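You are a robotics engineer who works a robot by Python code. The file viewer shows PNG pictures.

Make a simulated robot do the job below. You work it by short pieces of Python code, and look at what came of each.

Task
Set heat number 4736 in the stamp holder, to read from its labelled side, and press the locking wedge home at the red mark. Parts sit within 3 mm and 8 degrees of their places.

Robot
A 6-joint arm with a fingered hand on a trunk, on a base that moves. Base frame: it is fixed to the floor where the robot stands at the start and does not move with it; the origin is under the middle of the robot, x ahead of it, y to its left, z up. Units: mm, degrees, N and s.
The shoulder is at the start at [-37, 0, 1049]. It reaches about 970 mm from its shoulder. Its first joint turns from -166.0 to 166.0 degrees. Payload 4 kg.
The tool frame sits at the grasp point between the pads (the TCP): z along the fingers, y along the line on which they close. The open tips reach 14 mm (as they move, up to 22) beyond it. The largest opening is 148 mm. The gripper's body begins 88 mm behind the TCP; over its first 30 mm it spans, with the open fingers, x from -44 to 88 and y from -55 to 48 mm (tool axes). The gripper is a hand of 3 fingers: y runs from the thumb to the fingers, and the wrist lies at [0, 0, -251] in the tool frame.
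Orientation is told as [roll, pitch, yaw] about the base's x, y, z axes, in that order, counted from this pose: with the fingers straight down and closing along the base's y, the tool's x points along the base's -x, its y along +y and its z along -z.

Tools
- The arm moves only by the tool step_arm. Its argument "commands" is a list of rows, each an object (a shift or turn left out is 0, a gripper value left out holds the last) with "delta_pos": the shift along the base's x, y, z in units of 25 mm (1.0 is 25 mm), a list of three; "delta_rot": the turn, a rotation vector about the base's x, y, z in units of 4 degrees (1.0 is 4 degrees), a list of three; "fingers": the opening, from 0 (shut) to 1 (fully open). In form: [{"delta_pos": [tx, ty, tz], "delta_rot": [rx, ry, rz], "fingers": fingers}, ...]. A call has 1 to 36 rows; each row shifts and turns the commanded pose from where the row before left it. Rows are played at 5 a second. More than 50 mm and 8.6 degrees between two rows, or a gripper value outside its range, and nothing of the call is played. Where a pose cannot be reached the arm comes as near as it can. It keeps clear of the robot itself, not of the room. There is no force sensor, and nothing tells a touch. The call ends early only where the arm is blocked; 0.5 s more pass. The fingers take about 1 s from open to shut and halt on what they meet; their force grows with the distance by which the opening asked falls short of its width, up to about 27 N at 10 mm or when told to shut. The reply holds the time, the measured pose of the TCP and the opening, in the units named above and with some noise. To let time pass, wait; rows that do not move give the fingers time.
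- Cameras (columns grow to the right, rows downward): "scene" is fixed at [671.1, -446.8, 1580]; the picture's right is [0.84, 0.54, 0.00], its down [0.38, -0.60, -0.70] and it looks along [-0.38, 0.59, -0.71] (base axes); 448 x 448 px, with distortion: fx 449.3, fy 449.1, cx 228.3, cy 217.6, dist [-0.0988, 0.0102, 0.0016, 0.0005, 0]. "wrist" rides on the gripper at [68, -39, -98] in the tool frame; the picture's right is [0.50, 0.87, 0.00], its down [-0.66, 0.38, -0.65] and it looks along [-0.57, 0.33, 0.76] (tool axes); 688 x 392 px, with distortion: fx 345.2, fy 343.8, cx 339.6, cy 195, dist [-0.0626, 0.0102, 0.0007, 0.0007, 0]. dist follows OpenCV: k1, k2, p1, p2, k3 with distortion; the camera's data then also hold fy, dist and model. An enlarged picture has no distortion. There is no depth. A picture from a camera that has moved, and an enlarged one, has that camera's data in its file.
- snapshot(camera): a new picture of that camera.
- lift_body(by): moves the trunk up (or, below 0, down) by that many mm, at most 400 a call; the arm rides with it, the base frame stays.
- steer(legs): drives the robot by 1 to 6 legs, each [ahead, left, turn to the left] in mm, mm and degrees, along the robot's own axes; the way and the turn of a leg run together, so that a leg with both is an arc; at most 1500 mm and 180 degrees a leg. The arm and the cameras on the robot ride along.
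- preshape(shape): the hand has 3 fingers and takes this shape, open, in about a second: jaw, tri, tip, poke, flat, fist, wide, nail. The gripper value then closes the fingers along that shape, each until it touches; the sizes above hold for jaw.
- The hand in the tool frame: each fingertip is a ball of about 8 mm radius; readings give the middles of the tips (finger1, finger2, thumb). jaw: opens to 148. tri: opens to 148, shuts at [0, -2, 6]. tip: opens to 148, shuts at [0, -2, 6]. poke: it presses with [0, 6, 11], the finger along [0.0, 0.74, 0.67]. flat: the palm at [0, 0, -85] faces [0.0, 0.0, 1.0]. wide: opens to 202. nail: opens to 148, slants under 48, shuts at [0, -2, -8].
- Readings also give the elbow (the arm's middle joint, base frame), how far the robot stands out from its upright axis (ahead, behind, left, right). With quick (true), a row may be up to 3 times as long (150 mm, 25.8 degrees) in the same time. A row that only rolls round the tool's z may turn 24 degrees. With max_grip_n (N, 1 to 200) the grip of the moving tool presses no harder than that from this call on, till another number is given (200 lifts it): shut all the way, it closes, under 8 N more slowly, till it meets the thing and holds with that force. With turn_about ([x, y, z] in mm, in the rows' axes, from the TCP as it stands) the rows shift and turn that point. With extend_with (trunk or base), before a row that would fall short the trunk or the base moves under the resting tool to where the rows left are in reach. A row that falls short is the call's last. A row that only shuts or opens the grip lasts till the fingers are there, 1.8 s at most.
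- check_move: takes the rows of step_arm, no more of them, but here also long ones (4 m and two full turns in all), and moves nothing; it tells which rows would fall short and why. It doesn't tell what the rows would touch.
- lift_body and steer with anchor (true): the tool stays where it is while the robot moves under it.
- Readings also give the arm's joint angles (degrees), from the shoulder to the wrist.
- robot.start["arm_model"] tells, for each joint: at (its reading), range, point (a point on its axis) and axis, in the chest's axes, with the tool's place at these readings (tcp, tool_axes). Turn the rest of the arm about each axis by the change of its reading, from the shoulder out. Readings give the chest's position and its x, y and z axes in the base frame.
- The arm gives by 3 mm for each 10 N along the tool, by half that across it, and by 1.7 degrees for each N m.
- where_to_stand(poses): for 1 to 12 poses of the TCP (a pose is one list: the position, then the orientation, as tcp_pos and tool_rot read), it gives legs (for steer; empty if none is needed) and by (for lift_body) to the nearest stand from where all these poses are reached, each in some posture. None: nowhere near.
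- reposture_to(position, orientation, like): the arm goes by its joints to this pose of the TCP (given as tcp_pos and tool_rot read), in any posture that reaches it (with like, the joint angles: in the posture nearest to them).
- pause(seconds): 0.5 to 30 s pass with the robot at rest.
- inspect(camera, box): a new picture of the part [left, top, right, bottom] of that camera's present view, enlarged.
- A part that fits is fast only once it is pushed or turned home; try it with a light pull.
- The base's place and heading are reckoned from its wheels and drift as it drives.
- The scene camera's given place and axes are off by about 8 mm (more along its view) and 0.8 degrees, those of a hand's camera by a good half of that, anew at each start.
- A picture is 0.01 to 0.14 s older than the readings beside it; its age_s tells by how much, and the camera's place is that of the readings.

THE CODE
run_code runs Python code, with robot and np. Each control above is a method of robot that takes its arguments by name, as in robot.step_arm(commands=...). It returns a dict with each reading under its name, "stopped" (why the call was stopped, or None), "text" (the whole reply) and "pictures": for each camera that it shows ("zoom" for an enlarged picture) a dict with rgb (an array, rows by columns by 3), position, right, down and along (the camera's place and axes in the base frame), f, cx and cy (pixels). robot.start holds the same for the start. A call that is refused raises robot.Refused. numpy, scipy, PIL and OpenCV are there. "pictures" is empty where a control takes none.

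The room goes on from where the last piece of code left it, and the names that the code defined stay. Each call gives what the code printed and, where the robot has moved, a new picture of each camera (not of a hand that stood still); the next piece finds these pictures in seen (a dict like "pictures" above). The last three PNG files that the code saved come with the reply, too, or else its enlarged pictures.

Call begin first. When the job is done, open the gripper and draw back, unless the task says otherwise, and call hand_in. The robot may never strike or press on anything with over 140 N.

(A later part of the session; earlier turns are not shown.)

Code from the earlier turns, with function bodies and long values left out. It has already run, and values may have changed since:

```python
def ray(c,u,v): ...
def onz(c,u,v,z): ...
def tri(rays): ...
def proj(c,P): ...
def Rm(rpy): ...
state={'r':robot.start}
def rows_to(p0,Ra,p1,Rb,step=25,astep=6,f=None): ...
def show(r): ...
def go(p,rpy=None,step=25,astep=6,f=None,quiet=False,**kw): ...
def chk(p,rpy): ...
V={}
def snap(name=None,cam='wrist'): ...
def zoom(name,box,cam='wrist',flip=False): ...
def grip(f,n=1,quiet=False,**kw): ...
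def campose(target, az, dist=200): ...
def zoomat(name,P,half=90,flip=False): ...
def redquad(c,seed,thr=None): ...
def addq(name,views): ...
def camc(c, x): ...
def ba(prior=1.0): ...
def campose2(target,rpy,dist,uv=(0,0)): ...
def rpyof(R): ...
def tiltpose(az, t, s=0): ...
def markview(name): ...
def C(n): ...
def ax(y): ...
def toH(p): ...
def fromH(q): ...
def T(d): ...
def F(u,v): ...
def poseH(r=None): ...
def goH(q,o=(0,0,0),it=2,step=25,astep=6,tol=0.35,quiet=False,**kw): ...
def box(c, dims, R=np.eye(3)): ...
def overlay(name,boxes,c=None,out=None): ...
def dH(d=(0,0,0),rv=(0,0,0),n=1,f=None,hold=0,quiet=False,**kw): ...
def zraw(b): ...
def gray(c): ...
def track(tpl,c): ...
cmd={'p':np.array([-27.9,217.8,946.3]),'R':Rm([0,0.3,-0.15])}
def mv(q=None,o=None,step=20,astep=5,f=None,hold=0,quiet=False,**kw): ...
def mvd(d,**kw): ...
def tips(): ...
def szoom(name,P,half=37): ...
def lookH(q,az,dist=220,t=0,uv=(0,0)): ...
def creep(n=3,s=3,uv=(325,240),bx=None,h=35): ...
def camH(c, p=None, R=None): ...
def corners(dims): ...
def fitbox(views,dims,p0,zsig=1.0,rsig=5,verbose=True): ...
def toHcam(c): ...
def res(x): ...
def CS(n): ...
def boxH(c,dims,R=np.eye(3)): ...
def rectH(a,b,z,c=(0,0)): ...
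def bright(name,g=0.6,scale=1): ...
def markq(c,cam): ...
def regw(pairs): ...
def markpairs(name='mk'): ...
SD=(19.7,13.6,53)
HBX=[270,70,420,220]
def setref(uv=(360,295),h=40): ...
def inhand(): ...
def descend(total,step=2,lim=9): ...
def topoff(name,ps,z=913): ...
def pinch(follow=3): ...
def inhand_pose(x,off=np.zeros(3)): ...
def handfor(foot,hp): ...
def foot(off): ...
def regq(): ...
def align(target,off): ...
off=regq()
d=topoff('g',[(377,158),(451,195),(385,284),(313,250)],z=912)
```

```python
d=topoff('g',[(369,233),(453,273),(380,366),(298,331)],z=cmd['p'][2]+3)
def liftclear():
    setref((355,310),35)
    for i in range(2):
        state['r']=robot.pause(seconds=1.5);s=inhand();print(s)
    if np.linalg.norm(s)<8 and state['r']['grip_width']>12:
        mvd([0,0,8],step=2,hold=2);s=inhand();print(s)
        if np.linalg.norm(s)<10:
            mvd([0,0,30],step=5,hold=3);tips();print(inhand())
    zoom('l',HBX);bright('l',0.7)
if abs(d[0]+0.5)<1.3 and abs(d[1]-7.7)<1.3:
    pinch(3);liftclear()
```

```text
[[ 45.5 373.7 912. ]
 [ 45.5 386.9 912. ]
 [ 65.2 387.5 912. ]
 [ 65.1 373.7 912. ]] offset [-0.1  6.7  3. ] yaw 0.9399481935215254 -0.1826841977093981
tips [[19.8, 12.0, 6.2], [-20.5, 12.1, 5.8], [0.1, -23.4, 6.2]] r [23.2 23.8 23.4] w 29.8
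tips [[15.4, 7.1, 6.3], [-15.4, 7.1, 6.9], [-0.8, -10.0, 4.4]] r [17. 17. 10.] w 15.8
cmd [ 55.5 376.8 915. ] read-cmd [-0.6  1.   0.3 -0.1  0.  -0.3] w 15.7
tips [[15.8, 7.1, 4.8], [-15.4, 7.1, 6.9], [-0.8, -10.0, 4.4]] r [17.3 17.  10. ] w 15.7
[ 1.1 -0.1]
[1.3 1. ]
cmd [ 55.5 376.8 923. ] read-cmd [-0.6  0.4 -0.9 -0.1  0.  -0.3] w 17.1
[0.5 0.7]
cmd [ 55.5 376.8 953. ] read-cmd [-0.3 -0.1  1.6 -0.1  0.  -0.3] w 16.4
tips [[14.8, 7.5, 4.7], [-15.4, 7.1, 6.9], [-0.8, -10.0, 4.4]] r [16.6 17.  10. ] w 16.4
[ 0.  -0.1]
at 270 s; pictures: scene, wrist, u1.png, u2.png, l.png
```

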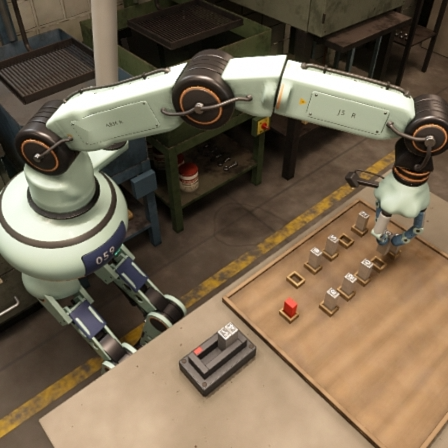

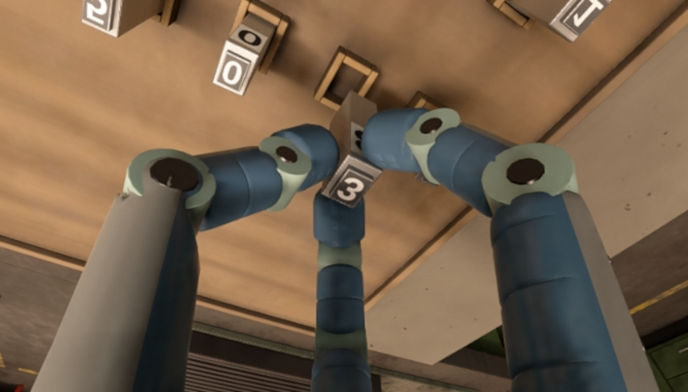

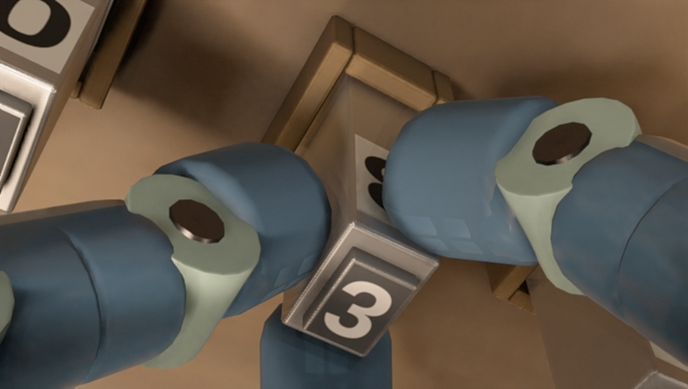

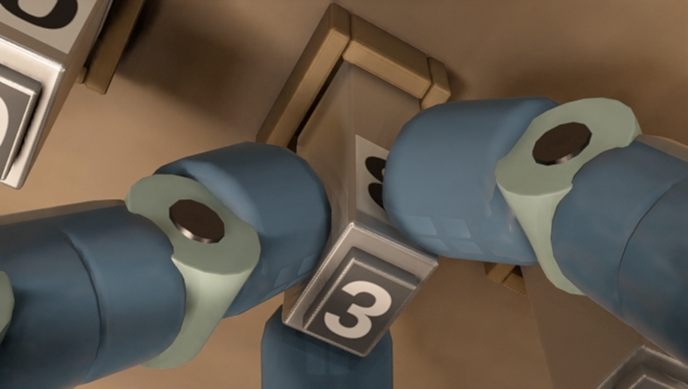

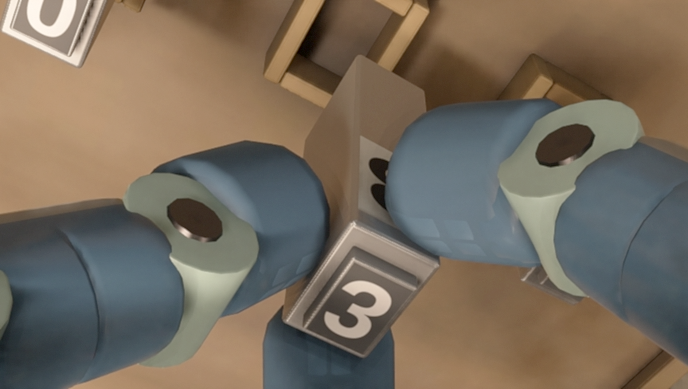

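```python
pc={'A':(354,221),'B':(440,263),'C':(364,357),'D':(283,320),'a':(359,53),'b':(425,90),'d':(305,139)}
x=fitbox([(camH(V['l']),pc)],SD,cmd['p']+[0,6,-50],zsig=1.5)
hp=inhand_pose(x)
p,o=handfor([0,-6,946],hp);print(p,o)
mv([cmd['p'][0],cmd['p'][1],p[2]],step=8)
mv(p,o,step=14);tips();print(inhand())
p,o=handfor([0,-6,912],hp);mv(p,o,step=6,hold=3)
off=regw(markpairs())
zoom('p2',HBX);bright('p2');szoom('ps',fromH([0,0,925]),40);bright('ps')
```

```text
foot [54.96, 382.93, 902.63] rot [2.21, 0.05, -0.16] sd [0.33, 0.25, 0.65, 0.23, 0.27, 0.46] res [-0.6, -0.8, 0.6, 1.4, 0.5, -0.2, -0.2, -0.4, 0.2, -0.3, -1.0, -0.1, 0.4, 0.3]
[  0.5 -10.2 996.6] [-2.2 -0.   0.2]
cmd [ 55.5 376.8 996.6] read-cmd [-0.2  0.5  1.3 -0.1 -0.1 -0.3] w 16.4
cmd [  0.5 -10.2 996.6] read-cmd [-1.4 -0.5  0.9  0.  -0.1 -0.3] w 16.5
tips [[16.0, 6.9, 4.9], [-15.0, 7.9, 4.9], [-0.8, -10.0, 4.4]] r [17.4 17.  10. ] w 16.5
[ 1.6 -1.1]
cmd [  0.5 -10.2 962.6] read-cmd [-1.3  1.  -0.2 -0.2 -0.2 -0.3] w 16.5
hand offset [-0.09, 0.1, 0.39] res [-0.0, -0.7, 0.8, 1.5, 0.1, 0.6, -0.9, -1.3]
at 279 s; pictures: scene, wrist, p2.png, ps.png
```

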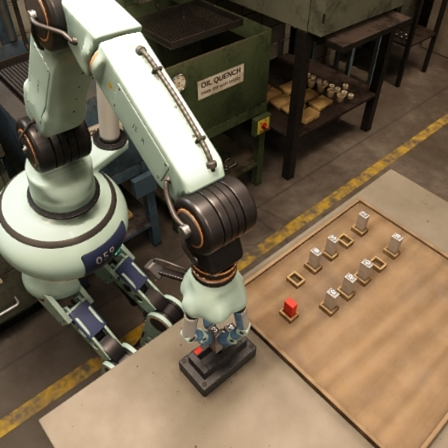

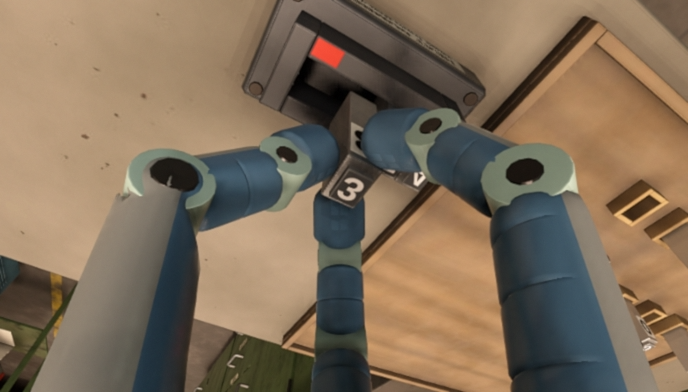

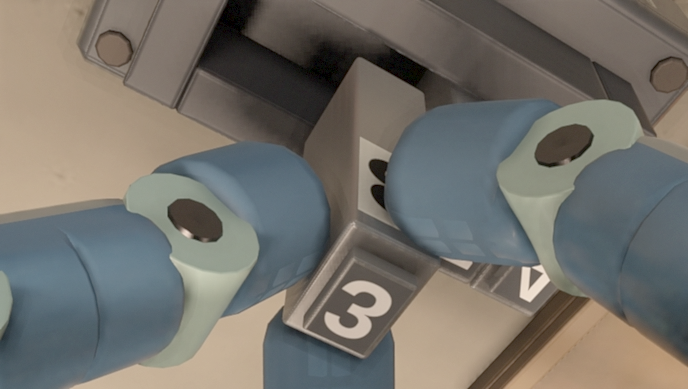

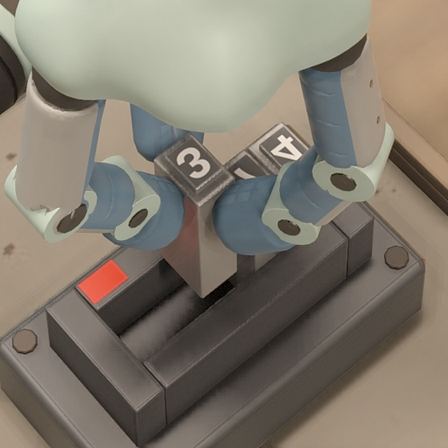

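```python
pc={'A':(354,221),'B':(440,263),'C':(364,358),'D':(283,320),'a':(358,55),'b':(424,92),'d':(305,141)}
sc={'A':(154,160),'D':(199,203),'C':(235,175),'B':(189,133),'d':(202,298),'c':(237,270),'a':(160,254)}
x=fitbox([(camH(V['p2'],cmd['p']+off),pc),(CS('ps'),sc)],SD,cmd['p']+[0,4,-50],zsig=2)
hp=inhand_pose(x,off)
assert np.abs(x[3:]).max()<1.3
setref((355,310),35)
off=align([0.3,-2.8,907.5],off)
ok=descend(8)
if ok: ok=descend(16,step=4)
off=regq();print('foot',foot(off))
zoom('p2',[290,130,440,240]);bright('p2');szoom('ps',fromH([0,0,920]),40);bright('ps')
```

```text
foot [0.4, -5.69, 912.22] rot [0.02, -0.37, 0.39] sd [0.15, 0.15, 0.19, 0.18, 0.2, 0.4] res [-0.5, -0.2, 0.8, 1.3, 1.7, -0.5, 0.8, 0.8, 0.4, 0.2, -0.7, -0.3, 0.4, 1.0, -1.4, -0.2, -1.8, 2.9, -1.3, 2.3, -0.0, -0.9, 0.1, 0.5, -0.3, 0.6, -0.3, -0.6]
foot [  0.2  -3.2 907.6]
[  0.4  -7.3 955.9] [-1.6  0.5 -0.5] shift [-0.3  0.5] 16.8
[  0.4  -7.3 953.9] [-1.8  0.4  0.3] shift [-0.2  0.6] 16.8
[  0.4  -7.3 951.9] [ 0.1 -0.6 -0.4] shift [-0.1  0.8] 16.4
[  0.4  -7.3 949.9] [-0.6 -0.4 -0.2] shift [-0.   0.9] 17.1
[  0.4  -7.3 945.9] [-0.9 -0.3  1. ] shift [-0.   0.9] 17.1
[  0.4  -7.3 941.9] [-1.1  0.3  1.4] shift [-0.1  1.5] 16.6
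[  0.4  -7.3 937.9] [-1.3 -2.   1.8] shift [0.1 1. ] 16.5
[  0.4  -7.3 933.9] [-0.7 -0.9  1.9] shift [0.1 1.2] 16.7
foot [  0.9  -3.1 884.4]
at 285 s; pictures: scene, wrist, p2.png, ps.png
```

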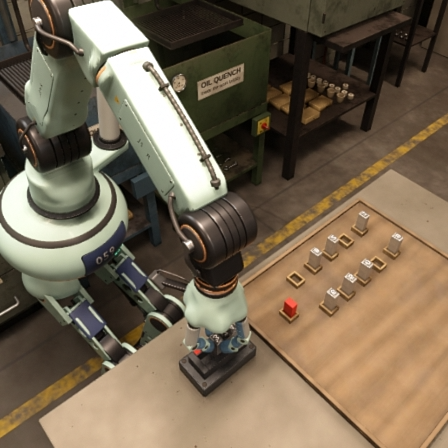

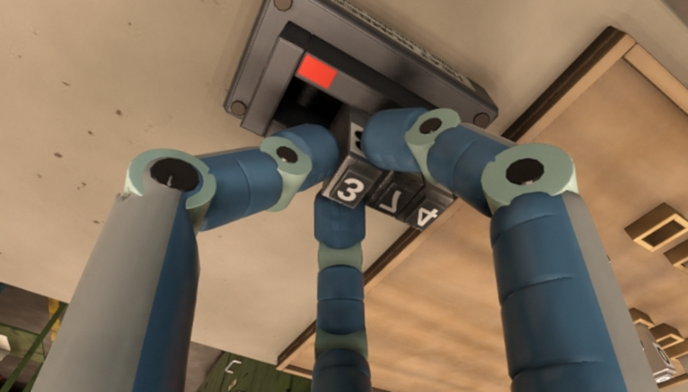

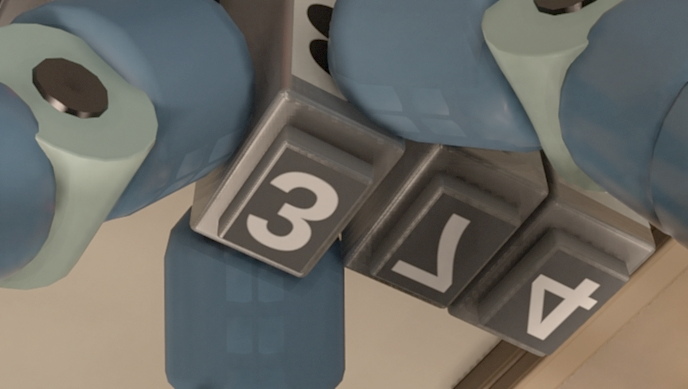

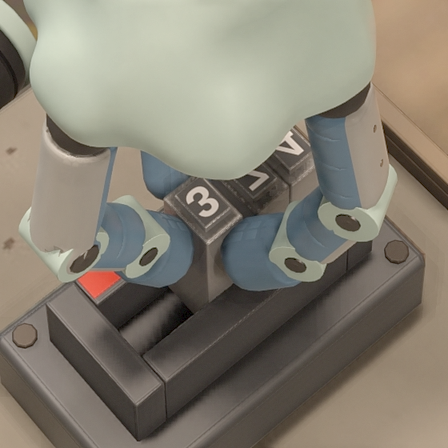

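```python
mvd([-0.3,2.8,-2.4],step=1.2,hold=2,quiet=True);off=regq();print(foot(off),inhand())
f=foot(off)
mvd([0,1.2-f[1],881-f[2]],step=1.2,hold=2,quiet=True);off=regq();print(foot(off),inhand())
zoom('p2',[290,130,440,240]);bright('p2')
```

```text
[ -0.1  -0.3 881.7] [0.1 1. ]
[ -0.    1.1 881. ] [1.  1.8]
at 288 s; pictures: scene, wrist, p2.png
```

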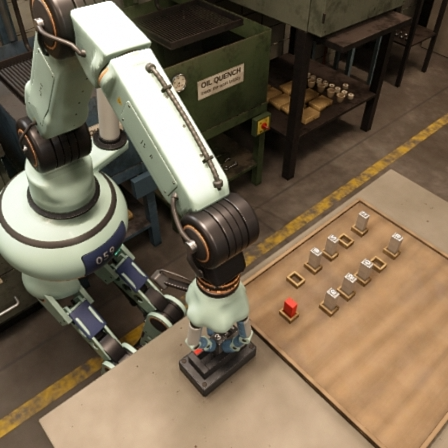

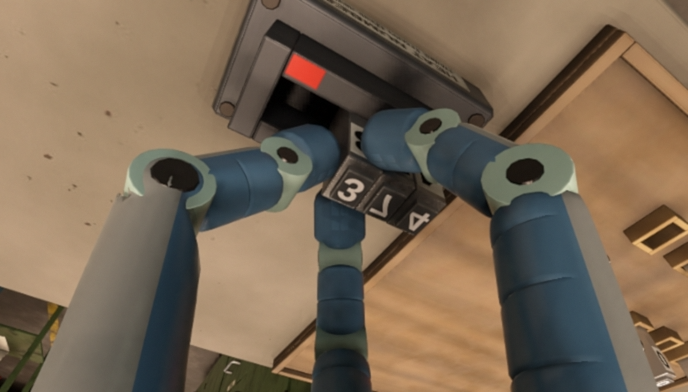

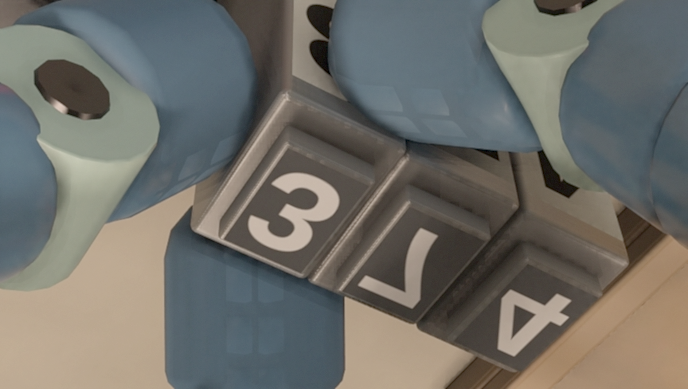

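```python
mvd([0,0.3,-1.4],hold=2,quiet=True);off=regq();print(foot(off),inhand())
grip(0.24,n=5);tips()
mvd([0,0,35],step=8)
szoom('ps',fromH([0,15,915]),40)
overlay('ps',[boxH([0.3,y,880.3],SD) for y in (29.3,15.2,1.1)],c=CS('ps'))
zoom('p3',[280,60,450,190]);bright('p3')
mvd([0,0,22]);grip(0.27,n=2)
mv([56.3,216.5,975],[0,0,0],step=30);mv([56.3,216.5,929],step=12,hold=2)
zoom('g',HBX);bright('g',0.8)
```

```text
[  0.4   1.6 879.7] [1.2 4.2]
f 0.24 w 36.9 [[22.3, 12.9, 5.8], [-22.5, 12.0, 5.3], [0.1, -26.2, 6.1]] [460.4, -143.7, 930.9]
tips [[22.3, 12.9, 5.8], [-22.5, 12.0, 5.3], [0.1, -26.2, 6.1]] r [25.8 25.5 26.2] w 36.9
cmd [  0.1  -2.7 964.3] read-cmd [-1.2  0.4  0.3 -0.2 -0.2 -0.3] w 36.9
cmd [  0.1  -2.7 986.3] read-cmd [-1.4 -1.5 -0.2 -0.2 -0.2 -0.3] w 36.8
f 0.27 w 40.6 [[23.6, 13.8, 5.6], [-24.2, 13.4, 5.5], [-0.1, -28.0, 6.0]] [458.5, -146.0, 985.7]
cmd [ 56.3 216.5 975. ] read-cmd [-3.   2.6  4.1 -0.   0.1 -0.4] w 40.9
cmd [ 56.3 216.5 929. ] read-cmd [-2.1  0.6  1.5 -0.1  0.1 -0.4] w 40.9
at 297 s; pictures: scene, wrist, ps_o.png, p3.png, g.png
```

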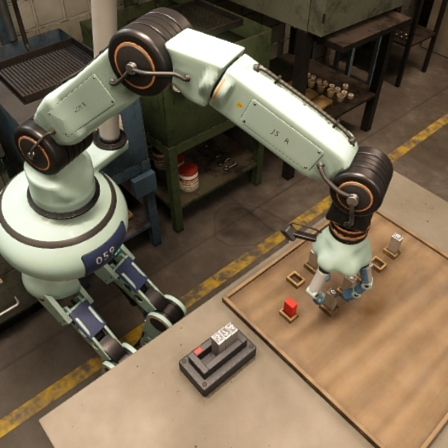

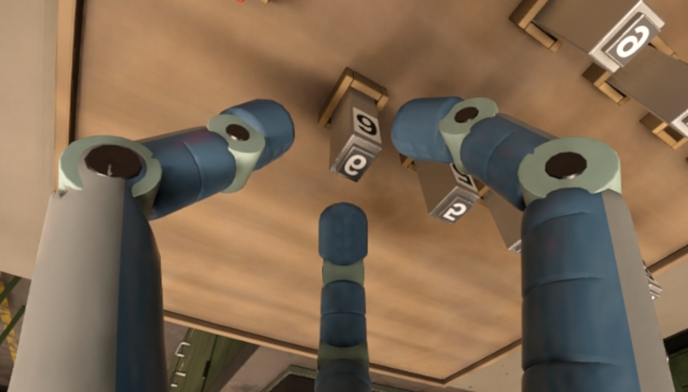

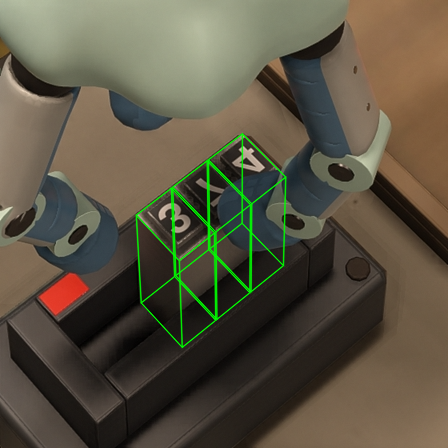

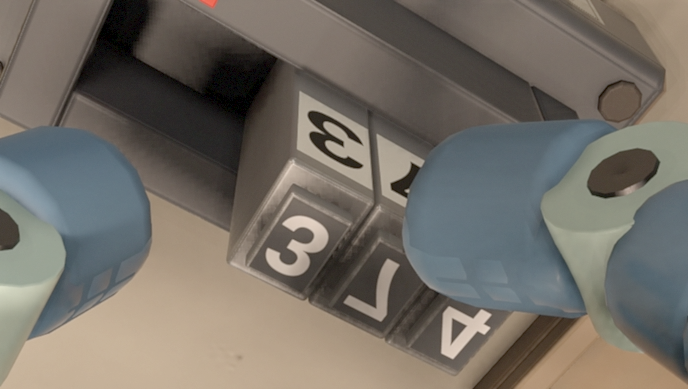

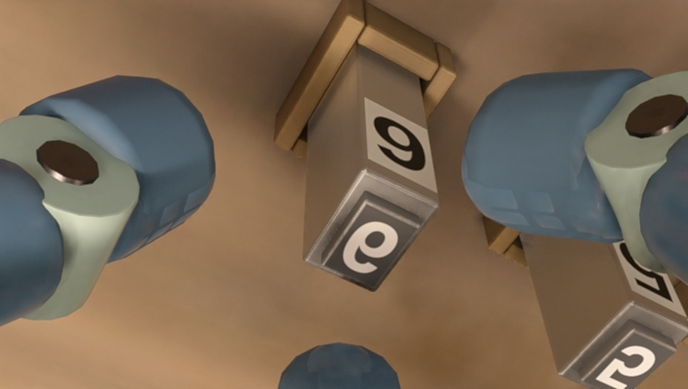

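```python
d=topoff('g',[(364,168),(439,204),(375,292),(303,260)],z=912)
mvd([d[0]+0.5,d[1]-7.8,0]);mvd([0,0,-20],step=5,hold=2)
zoom('g',HBX);bright('g',0.8)
```

```text
[[ 48.4 217.4 912. ]
 [ 48.2 230.7 912. ]
 [ 67.9 231.3 912. ]
 [ 68.  217.7 912. ]] offset [  1.8   7.8 -17. ] yaw 1.1889245731027114 0.739116870566186
cmd [ 58.6 216.5 929. ] read-cmd [-2.5 -1.2  0.5 -0.1  0.1 -0.4] w 40.9
cmd [ 58.6 216.5 909. ] read-cmd [-1.   1.   1.6 -0.1  0.1 -0.4] w 40.9
at 299 s; pictures: scene, wrist, g.png
```

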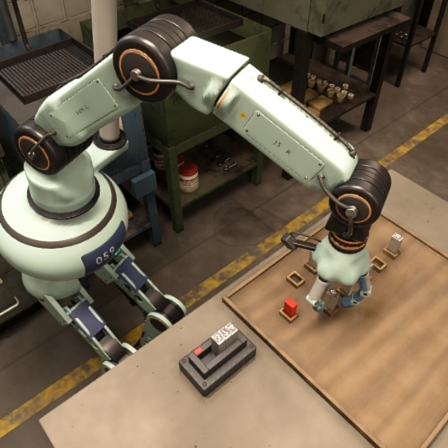

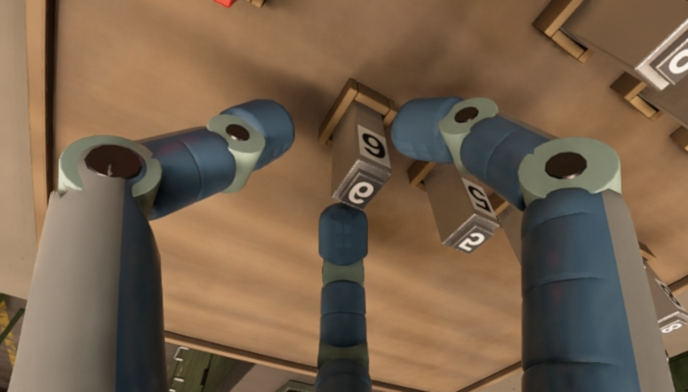

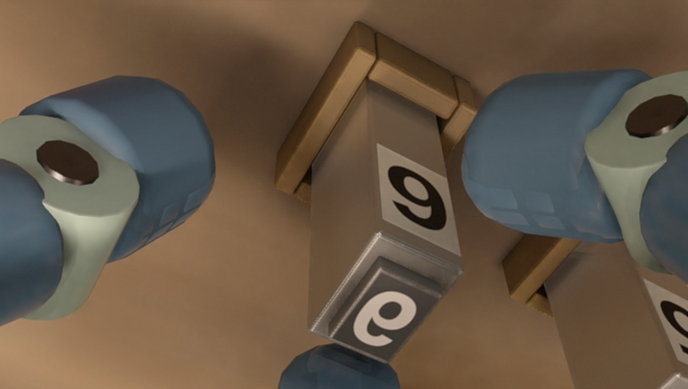

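```python
d=topoff('g',[(379,231),(463,270),(389,364),(308,330)],z=cmd['p'][2]+3)
if abs(d[0]+0.5)<1.3 and abs(d[1]-7.7)<1.3:
    pinch(3);liftclear()
```

```text
[[ 47.7 217.3 912. ]
 [ 47.6 230.5 912. ]
 [ 67.4 231.1 912. ]
 [ 67.4 217.5 912. ]] offset [-1.1  7.6  3. ] yaw 1.2989900374378192 0.46801126590784925
tips [[20.0, 10.4, 6.0], [-20.1, 12.2, 6.1], [-0.6, -22.7, 5.3]] r [22.5 23.5 22.7] w 30.3
tips [[16.2, 6.4, 5.5], [-15.2, 6.9, 6.2], [0.7, -10.3, 3.2]] r [17.4 16.7 10.3] w 17.1
cmd [ 58.6 219.5 915. ] read-cmd [-2.1 -0.5  0.7 -0.1  0.1 -0.4] w 17.2
tips [[16.2, 6.4, 5.5], [-15.2, 6.9, 6.2], [0.7, -10.3, 3.2]] r [17.4 16.7 10.3] w 17.2
[ 2.1 -0.2]
[3.  1.5]
cmd [ 58.6 219.5 923. ] read-cmd [-1.4 -0.2  0.  -0.1  0.1 -0.4] w 17.4
[3.2 1.4]
cmd [ 58.6 219.5 953. ] read-cmd [-1.7 -1.   1.1 -0.1  0.1 -0.4] w 17.4
tips [[16.2, 6.4, 5.5], [-15.4, 7.0, 6.3], [0.7, -10.3, 3.2]] r [17.4 16.9 10.3] w 17.4
[3.2 1.4]
at 312 s; pictures: scene, wrist, u1.png, u2.png, l.png
```

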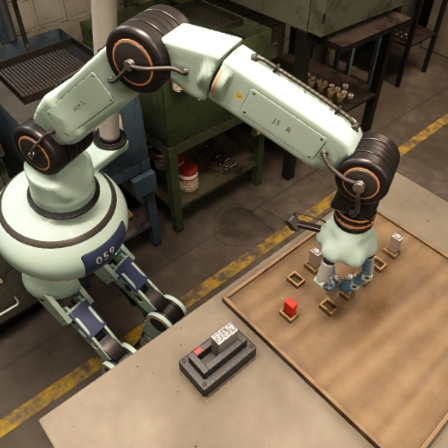

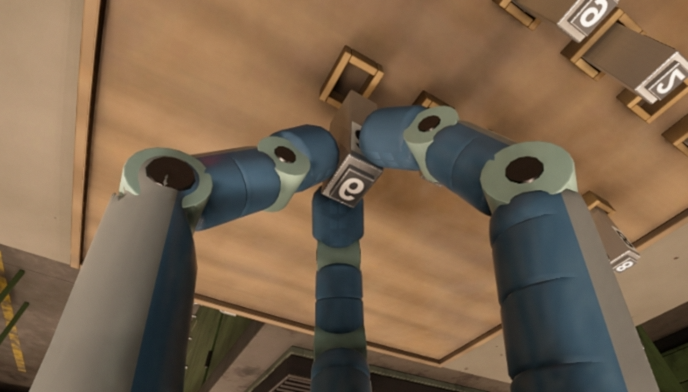

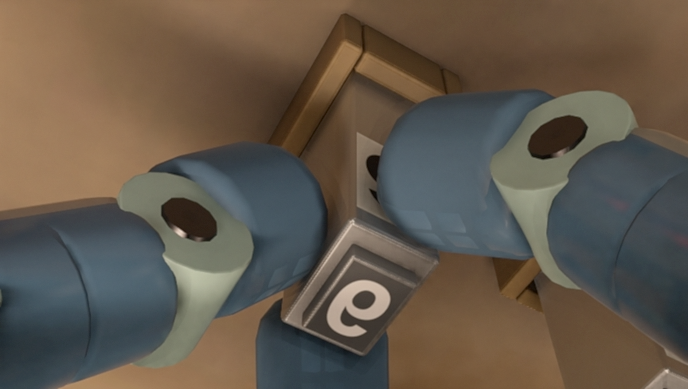

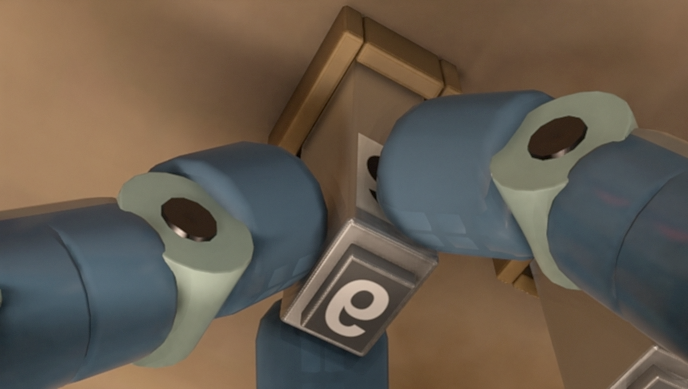

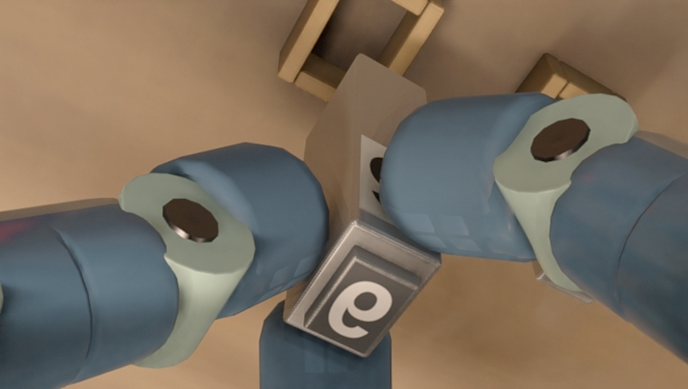

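```python
pc={'A':(355,219),'B':(442,260),'C':(365,358),'D':(283,319),'a':(360,52),'b':(426,89),'d':(306,139)}
x=fitbox([(camH(V['l']),pc)],SD,cmd['p']+[0,6,-50],zsig=1.5)
hp=inhand_pose(x)
p,o=handfor([0.3,-19.5,946],hp);print(p,o)
mv([cmd['p'][0],cmd['p'][1],p[2]],step=8)
mv(p,o,step=14);tips();print(inhand())
p,o=handfor([0.3,-19.5,912],hp);mv(p,o,step=6,hold=3)
off=regw(markpairs())
zoom('p2',HBX);bright('p2');szoom('ps',fromH([0,-12,925]),40);bright('ps')
```

```text
foot [57.59, 225.47, 903.52] rot [2.46, -0.3, 0.01] sd [0.33, 0.24, 0.65, 0.23, 0.26, 0.46] res [-0.9, -1.3, 0.4, 2.4, 0.8, -1.3, 0.1, -0.0, 0.1, -0.3, -0.6, 0.1, 0.2, 0.4]
[  1.6 -23.4 995.7] [-2.5  0.3 -0. ]
cmd [ 58.6 219.5 995.7] read-cmd [-2.2 -1.   1.4 -0.1  0.1 -0.4] w 17.4
cmd [  1.6 -23.4 995.7] read-cmd [-0.3 -0.3  1.6 -0.1 -0.4 -0.3] w 17.4
tips [[16.2, 6.4, 5.5], [-15.4, 7.0, 6.3], [0.2, -10.5, 3.2]] r [17.4 16.9 10.5] w 17.4
[3.8 1.4]
cmd [  1.6 -23.4 961.7] read-cmd [ 0.9 -1.2  1.7 -0.2 -0.3 -0.3] w 17.4
hand offset [1.65, -1.99, 0.5] res [-0.3, -0.7, 0.9, 0.8, 0.2, 1.1, -0.9, -1.0]
at 319 s; pictures: scene, wrist, p2.png, ps.png
```

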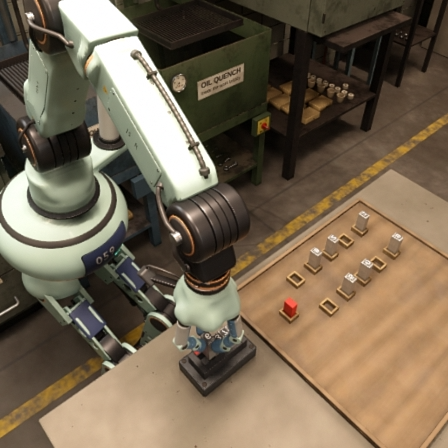

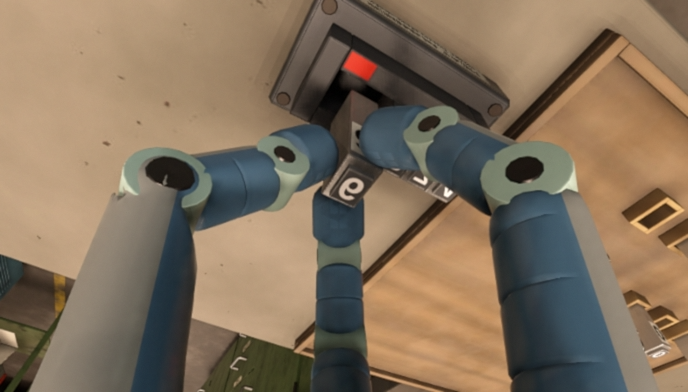

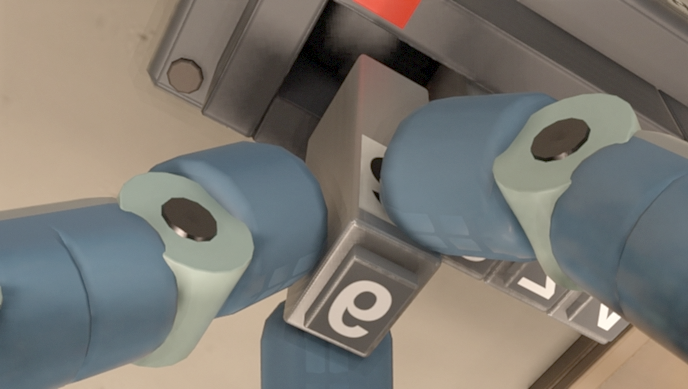

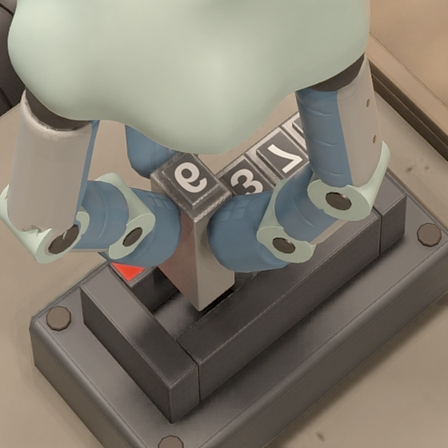

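```python
pc={'A':(356,219),'B':(442,260),'C':(365,358),'D':(283,319),'a':(362,53),'b':(428,90),'d':(308,140)}
sc={'A':(150,174),'D':(195,219),'C':(231,191),'B':(186,148),'d':(199,313),'c':(234,284),'a':(157,267)}
x=fitbox([(camH(V['p2'],cmd['p']+off),pc),(CS('ps'),sc)],SD,cmd['p']+[0,4,-50],zsig=2)
hp=inhand_pose(x,off)
assert np.abs(x[3:]).max()<1.3
setref((355,310),35)
off=align([0.3,-16.8,907.5],off)
ok=descend(8)
if ok: ok=descend(16,step=4)
off=regq();print('foot',foot(off))
zoom('p2',[290,130,440,240]);bright('p2');szoom('ps',fromH([0,-10,920]),40);bright('ps')
```

```text
foot [2.22, -21.03, 911.94] rot [0.14, 0.07, 0.12] sd [0.15, 0.14, 0.19, 0.18, 0.2, 0.4] res [-1.1, -0.7, 0.8, 2.8, 1.8, -1.5, 1.5, -0.0, -0.6, 0.0, -1.5, 0.1, -0.1, 0.2, -1.1, 0.5, -1.9, 3.0, -0.7, 2.0, 0.0, -1.7, 0.3, -0.9, 0.6, -0.2, 0.3, -1.2]
foot [ -0.2 -16.2 907.4]
[ -0.3 -19.1 955.2] [-1.1 -2.4  0.3] shift [-1.  -0.1] 17.4
[ -0.3 -19.1 953.2] [-1.3 -0.7  0.9] shift [-1.8  2.3] 17.5
[ -0.3 -19.1 951.2] [-0.6 -1.2  2.4] shift [-4.1  6.7] 17.6
[ -0.3 -19.1 949.2] [ 0.7 -1.3  3.5] shift [-6.3  9.6] 17.5
moved in hand
foot [  0.3 -15.7 900.6]
at 322 s; pictures: scene, wrist, p2.png, ps.png
```

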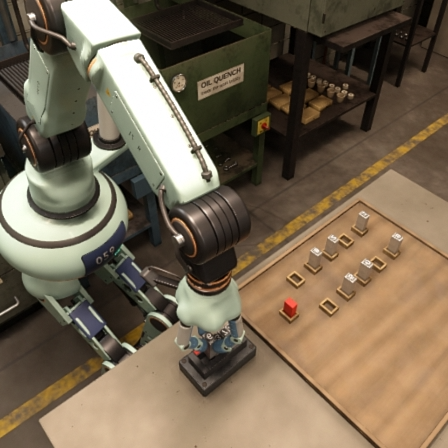

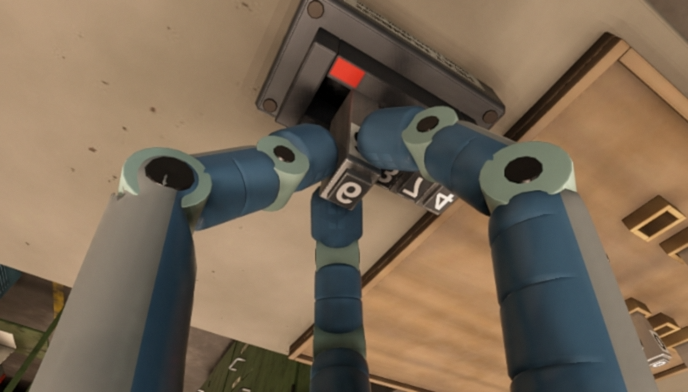

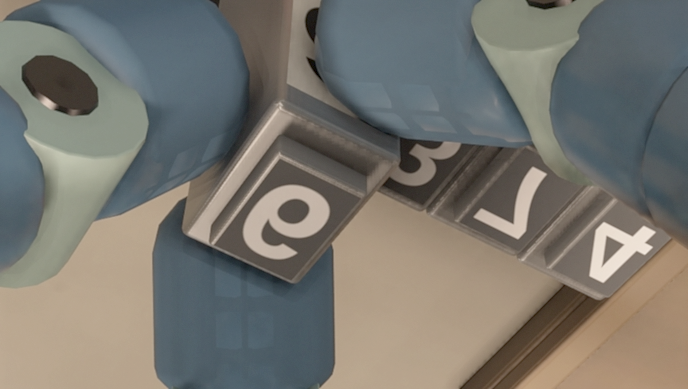

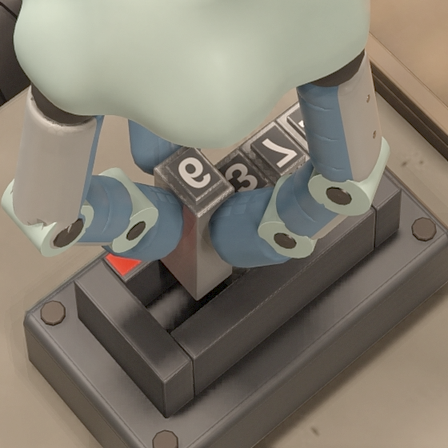

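```python
zoom('p3',HBX);bright('p3')
mvd([0,0,8],step=2,hold=3);print(inhand());off=regw(markpairs())
zoom('p2',HBX);bright('p2');szoom('ps',fromH([0,-12,920]),40);bright('ps')
```

```text
cmd [ -0.3 -19.1 957.2] read-cmd [-1.2 -0.7  1.6 -0.2 -0.4 -0.3] w 17.4
[-2.2  0.8]
hand offset [0.53, -2.07, 0.68] res [-0.5, -1.1, 1.2, 1.1, 0.6, 1.0, -1.4, -0.8]
at 324 s; pictures: scene, wrist, p3.png, p2.png, ps.png
```

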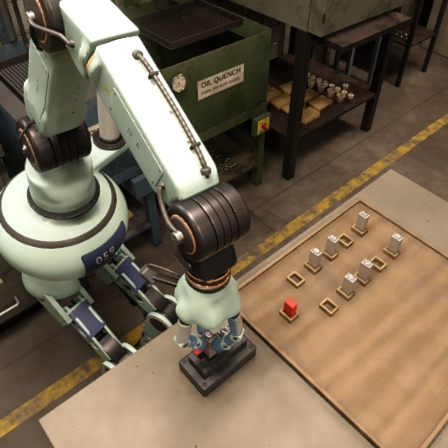

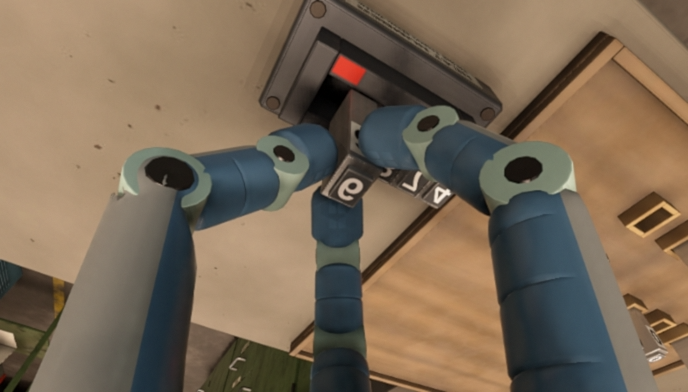

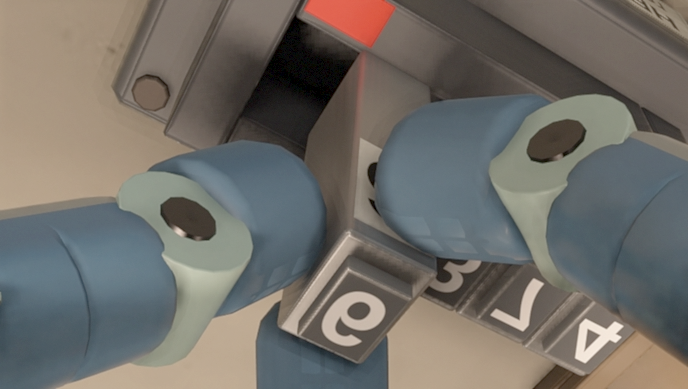

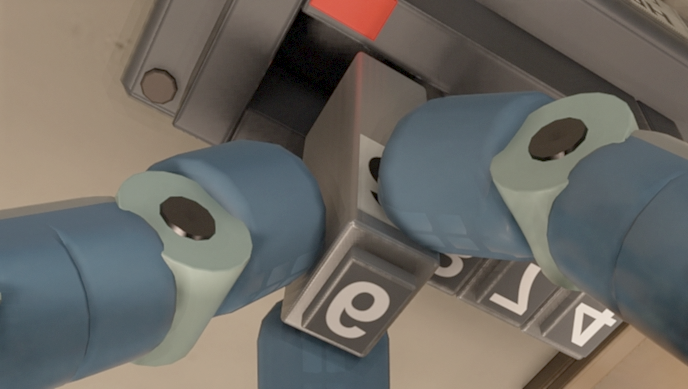

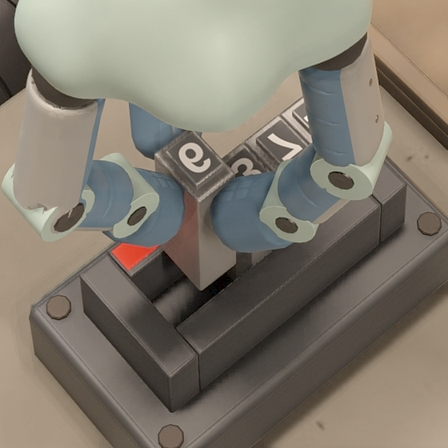

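```python
pc={'A':(354,220),'B':(440,260),'C':(363,358),'D':(281,320),'a':(360,51),'b':(426,89),'d':(306,138)}
sc={'A':(153,150),'D':(198,195),'C':(234,166),'B':(189,124),'d':(200,291),'c':(236,263),'a':(158,246)}
x=fitbox([(camH(V['p2'],cmd['p']+off),pc),(CS('ps'),sc)],SD,cmd['p']+[0,4,-50],zsig=2)
hp=inhand_pose(x,off)
setref((355,310),35)
off=align([0.7,-16.8,906.8],off)
ok=descend(8,lim=5)
if ok: ok=descend(15,step=4)
off=regq();print('foot',foot(off))
zoom('p2',[290,130,440,240]);bright('p2');szoom('ps',fromH([0,-10,920]),40);bright('ps')
```

```text
foot [-1.47, -17.68, 909.09] rot [-0.13, 0.01, 0.14] sd [0.15, 0.14, 0.19, 0.18, 0.19, 0.39] res [-0.3, -1.5, 2.8, 3.3, 2.9, 0.3, 1.5, 0.7, -0.8, -0.0, -0.9, -0.7, -0.7, 1.3, -2.0, 2.5, -3.1, 4.4, -2.2, 4.8, -1.2, 0.7, 0.4, -0.9, -0.5, -0.9, 0.7, -1.7]
foot [  0.9 -17.1 906.7]
[  1.9 -18.3 953. ] [-1.5 -2.6  0.6] shift [0.2 0.1] 17.5
[  1.9 -18.3 951. ] [-1.8 -1.2  1. ] shift [-0.1 -0.3] 17.4
[  1.9 -18.3 949. ] [-0.9 -0.8  1.3] shift [ 0.1 -0.1] 17.4
[  1.9 -18.3 947. ] [-0.8 -1.2  0.3] shift [0.2 0. ] 17.4
[  1.9 -18.3 943.2] [-0.7 -1.3 -0.9] shift [0.2 0. ] 17.4
[  1.9 -18.3 939.5] [-0.5 -1.3  1.5] shift [1.  0.9] 18.1
[  1.9 -18.3 935.7] [-0.3 -0.5 -0. ] shift [1.1 0.6] 18.1
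[  1.9 -18.3 932. ] [-0.7 -0.8  1. ] shift [1.3 0.2] 17.0
foot [  0.5 -15.7 883.6]
at 330 s; pictures: scene, wrist, p2.png, ps.png
```

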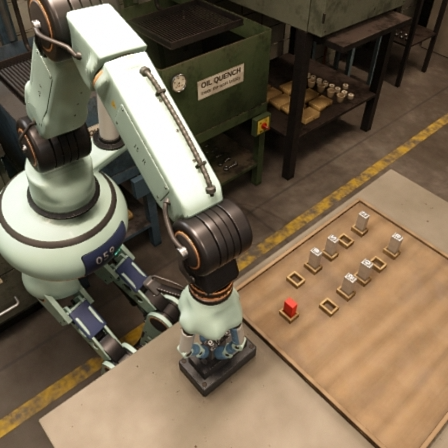

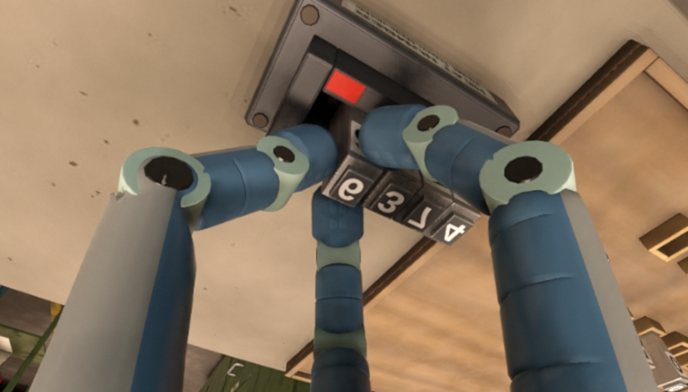

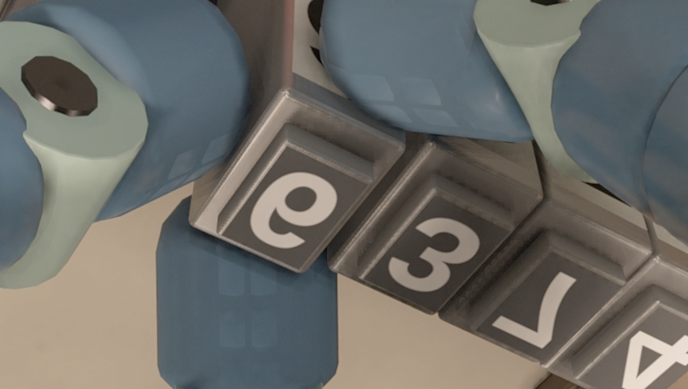

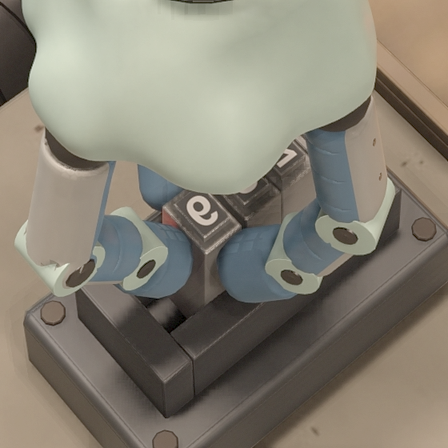

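```python
mvd([0,1.6,-1.6],step=1.2,hold=2,quiet=True);off=regq();print(foot(off),inhand())
f=foot(off)
mvd([0,-13.0-f[1],881-f[2]],step=1.2,hold=2,quiet=True);off=regq();print(foot(off),inhand())
zoom('p2',[290,130,440,240]);bright('p2')
```

```text
[  0.8 -14.9 882.1] [1.2 0.7]
[  0.6 -13.  881.4] [2.3 1.2]
at 332 s; pictures: scene, wrist, p2.png
```

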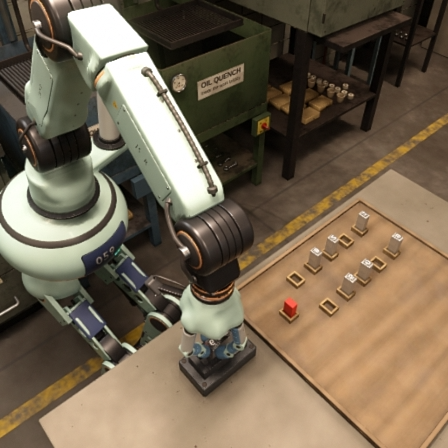

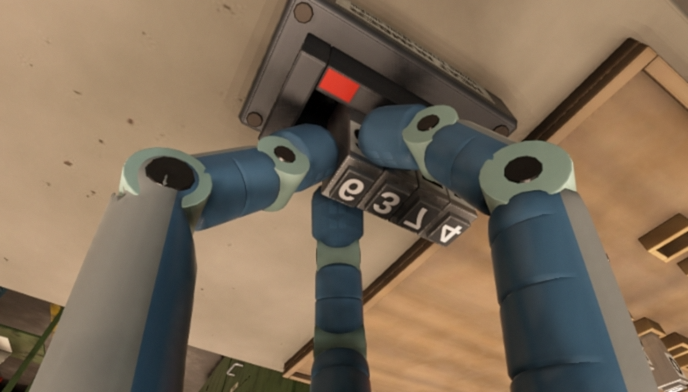

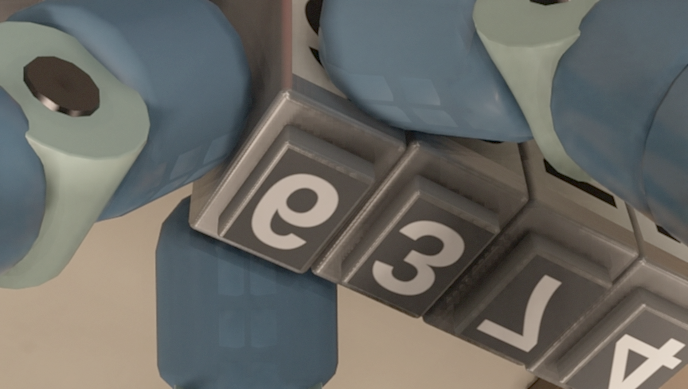

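```python
mvd([0,0.7,-1.7],hold=2,quiet=True);off=regq();print(foot(off),inhand())
grip(0.24,n=5);tips()
mvd([0,0,45],step=8)
p,o=lookH([0,0,912],0,230);print(p,o)
mv(p,o,f=1.0,hold=2)
zoomat('v1',fromH([0,0,912]),100,flip=True);off1=regw(markpairs());cv1=camH(V['v1'],cmd['p']+off1)
p,o=lookH([0,-10,905],90,230,t=25);print(p,o)
mv([p[0],p[1],1020],o,astep=8);mv(p,o,hold=2)
zoomat('v2',fromH([0,-10,905]),90);bright('v2');off2=regw(markpairs());cv2_=camH(V['v2'],cmd['p']+off2)
szoom('ps',fromH([0,0,915]),40);bright('ps')
```

```text
[  0.6 -12.  880.2] [-0.8  3. ]
f 0.24 w 35.4 [[21.8, 11.6, 6.0], [-23.4, 12.2, 5.5], [-0.1, -25.3, 5.8]] [457.7, -156.3, 928.6]
tips [[21.8, 11.6, 6.0], [-23.4, 12.2, 5.5], [-0.1, -25.3, 5.8]] r [24.7 26.4 25.3] w 35.4
cmd [  1.9 -14.  972.5] read-cmd [ 0.1 -1.9  0.9 -0.2 -0.4 -0.3] w 35.4
[-72.2  -0.3 987.8] [  0.   0. -30.]
cmd [-72.2  -0.3 987.8] read-cmd [-1.6 -0.8  0.4 -0.3 -0.2 -0.1] w 145.8
hand offset [-1.01, -1.77, 0.05] res [-0.4, -0.2, 0.8, 0.9, 0.2, -0.3, -0.7, -0.4]
[   0.3  -43.4 1004.2] [-13.1  21.5  57.5]
cmd [   0.3  -43.4 1020. ] read-cmd [-1.  -0.2 -0.2 -0.3 -0.1  0. ] w 145.8
cmd [   0.3  -43.4 1004.2] read-cmd [-1.  -1.   1.3 -0.3 -0.1  0. ] w 145.8
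hand offset [0.45, -1.14, 0.16] res [0.3, -0.5, 0.2, 0.6, -0.4, 0.8, -0.1, -0.8]
at 341 s; pictures: scene, wrist, v1.png, v2.png, ps.png
```

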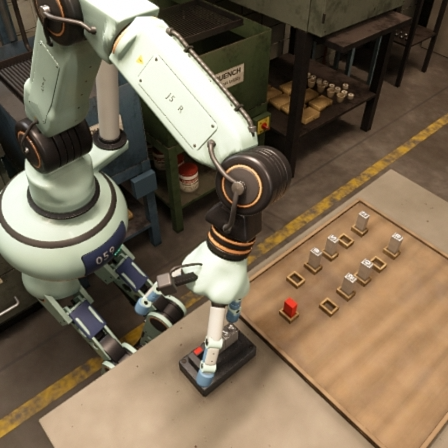

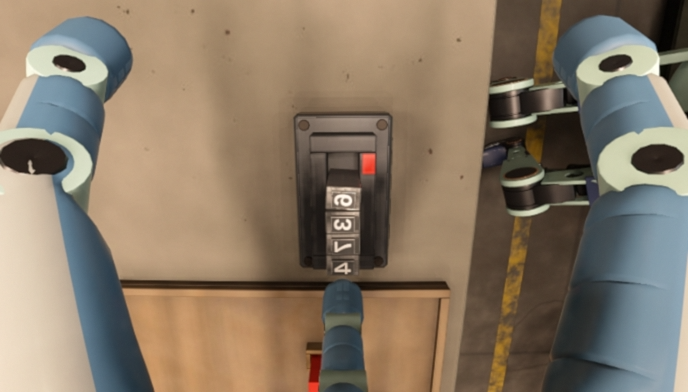

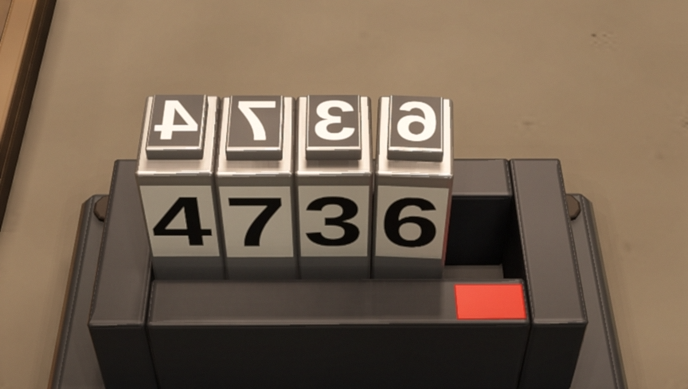

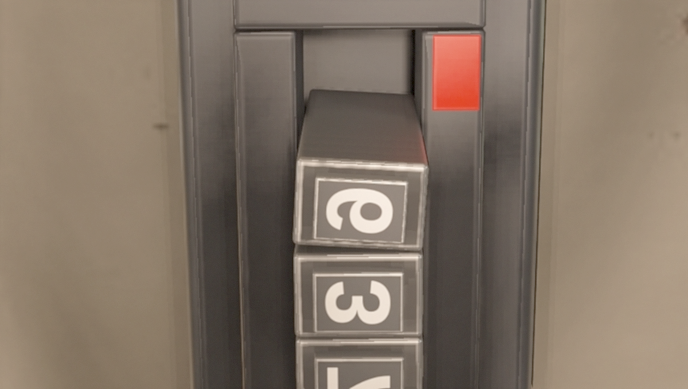

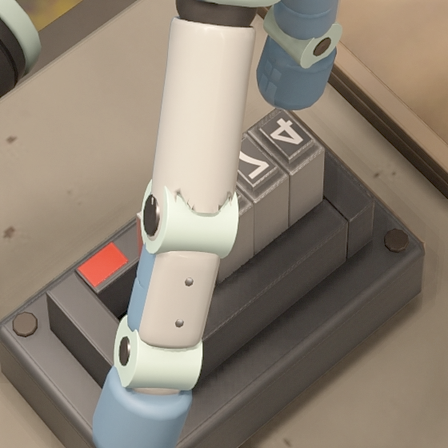

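```python
for p in [(297,159),(428,165),(294,241),(423,248),(294,255),(423,252),(296,336),(422,336)]: print(onz(cv2_,*p,933.3))
for p in [(311,89),(412,94)]: print('foot',onz(cv2_,*p,880.3))
for p in [(303,29),(416,28)]: print('rim',onz(cv2_,*p,904.8))
for p in [(137,174),(213,174),(216,174),(293,175),(296,175),(372,176),(376,176),(453,177)]: print('front',onz(cv1,*F(*p),933.3))
mv([0,-20,1020],[0,0,0],astep=8,f=0.27)
WD=(19.9,13.5,42)
mv([18.3,148.7,975],step=30);mv([18.3,148.7,920],step=12,hold=2)
zoom('g',HBX);bright('g',0.8)
```

```text
[  9.2 -21.3 933.3]
[-10.7 -20.3 933.3]
[  9.9  -8.2 933.3]
[-10.1  -7.  933.3]
[  9.9  -5.9 933.3]
[-10.1  -6.3 933.3]
[  9.8   7.7 933.3]
[-10.1   7.7 933.3]
foot [  9.  -21.1 880.3]
foot [-10.3 -20.  880.3]
rim [  9.3 -36.5 904.8]
rim [ -9.9 -36.6 904.8]
front [ -9.4  35.3 933.3]
front [ -9.4  21.9 933.3]
front [ -9.4  21.3 933.3]
front [ -9.7   7.7 933.3]
front [ -9.7   7.2 933.3]
front [-10.   -6.2 933.3]
front [-10.   -6.9 933.3]
front [-10.3 -20.5 933.3]
cmd [   0.  -20. 1020.] read-cmd [-2.  -0.6  2.7 -0.2 -0.1 -0.3] w 41.5
cmd [ 18.3 148.7 975. ] read-cmd [-0.9  0.9  1.4 -0.3  0.  -0.1] w 40.5
cmd [ 18.3 148.7 920. ] read-cmd [-2.2 -1.   1.4 -0.2  0.  -0.1] w 40.5
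at 347 s; pictures: scene, wrist, g.png
```

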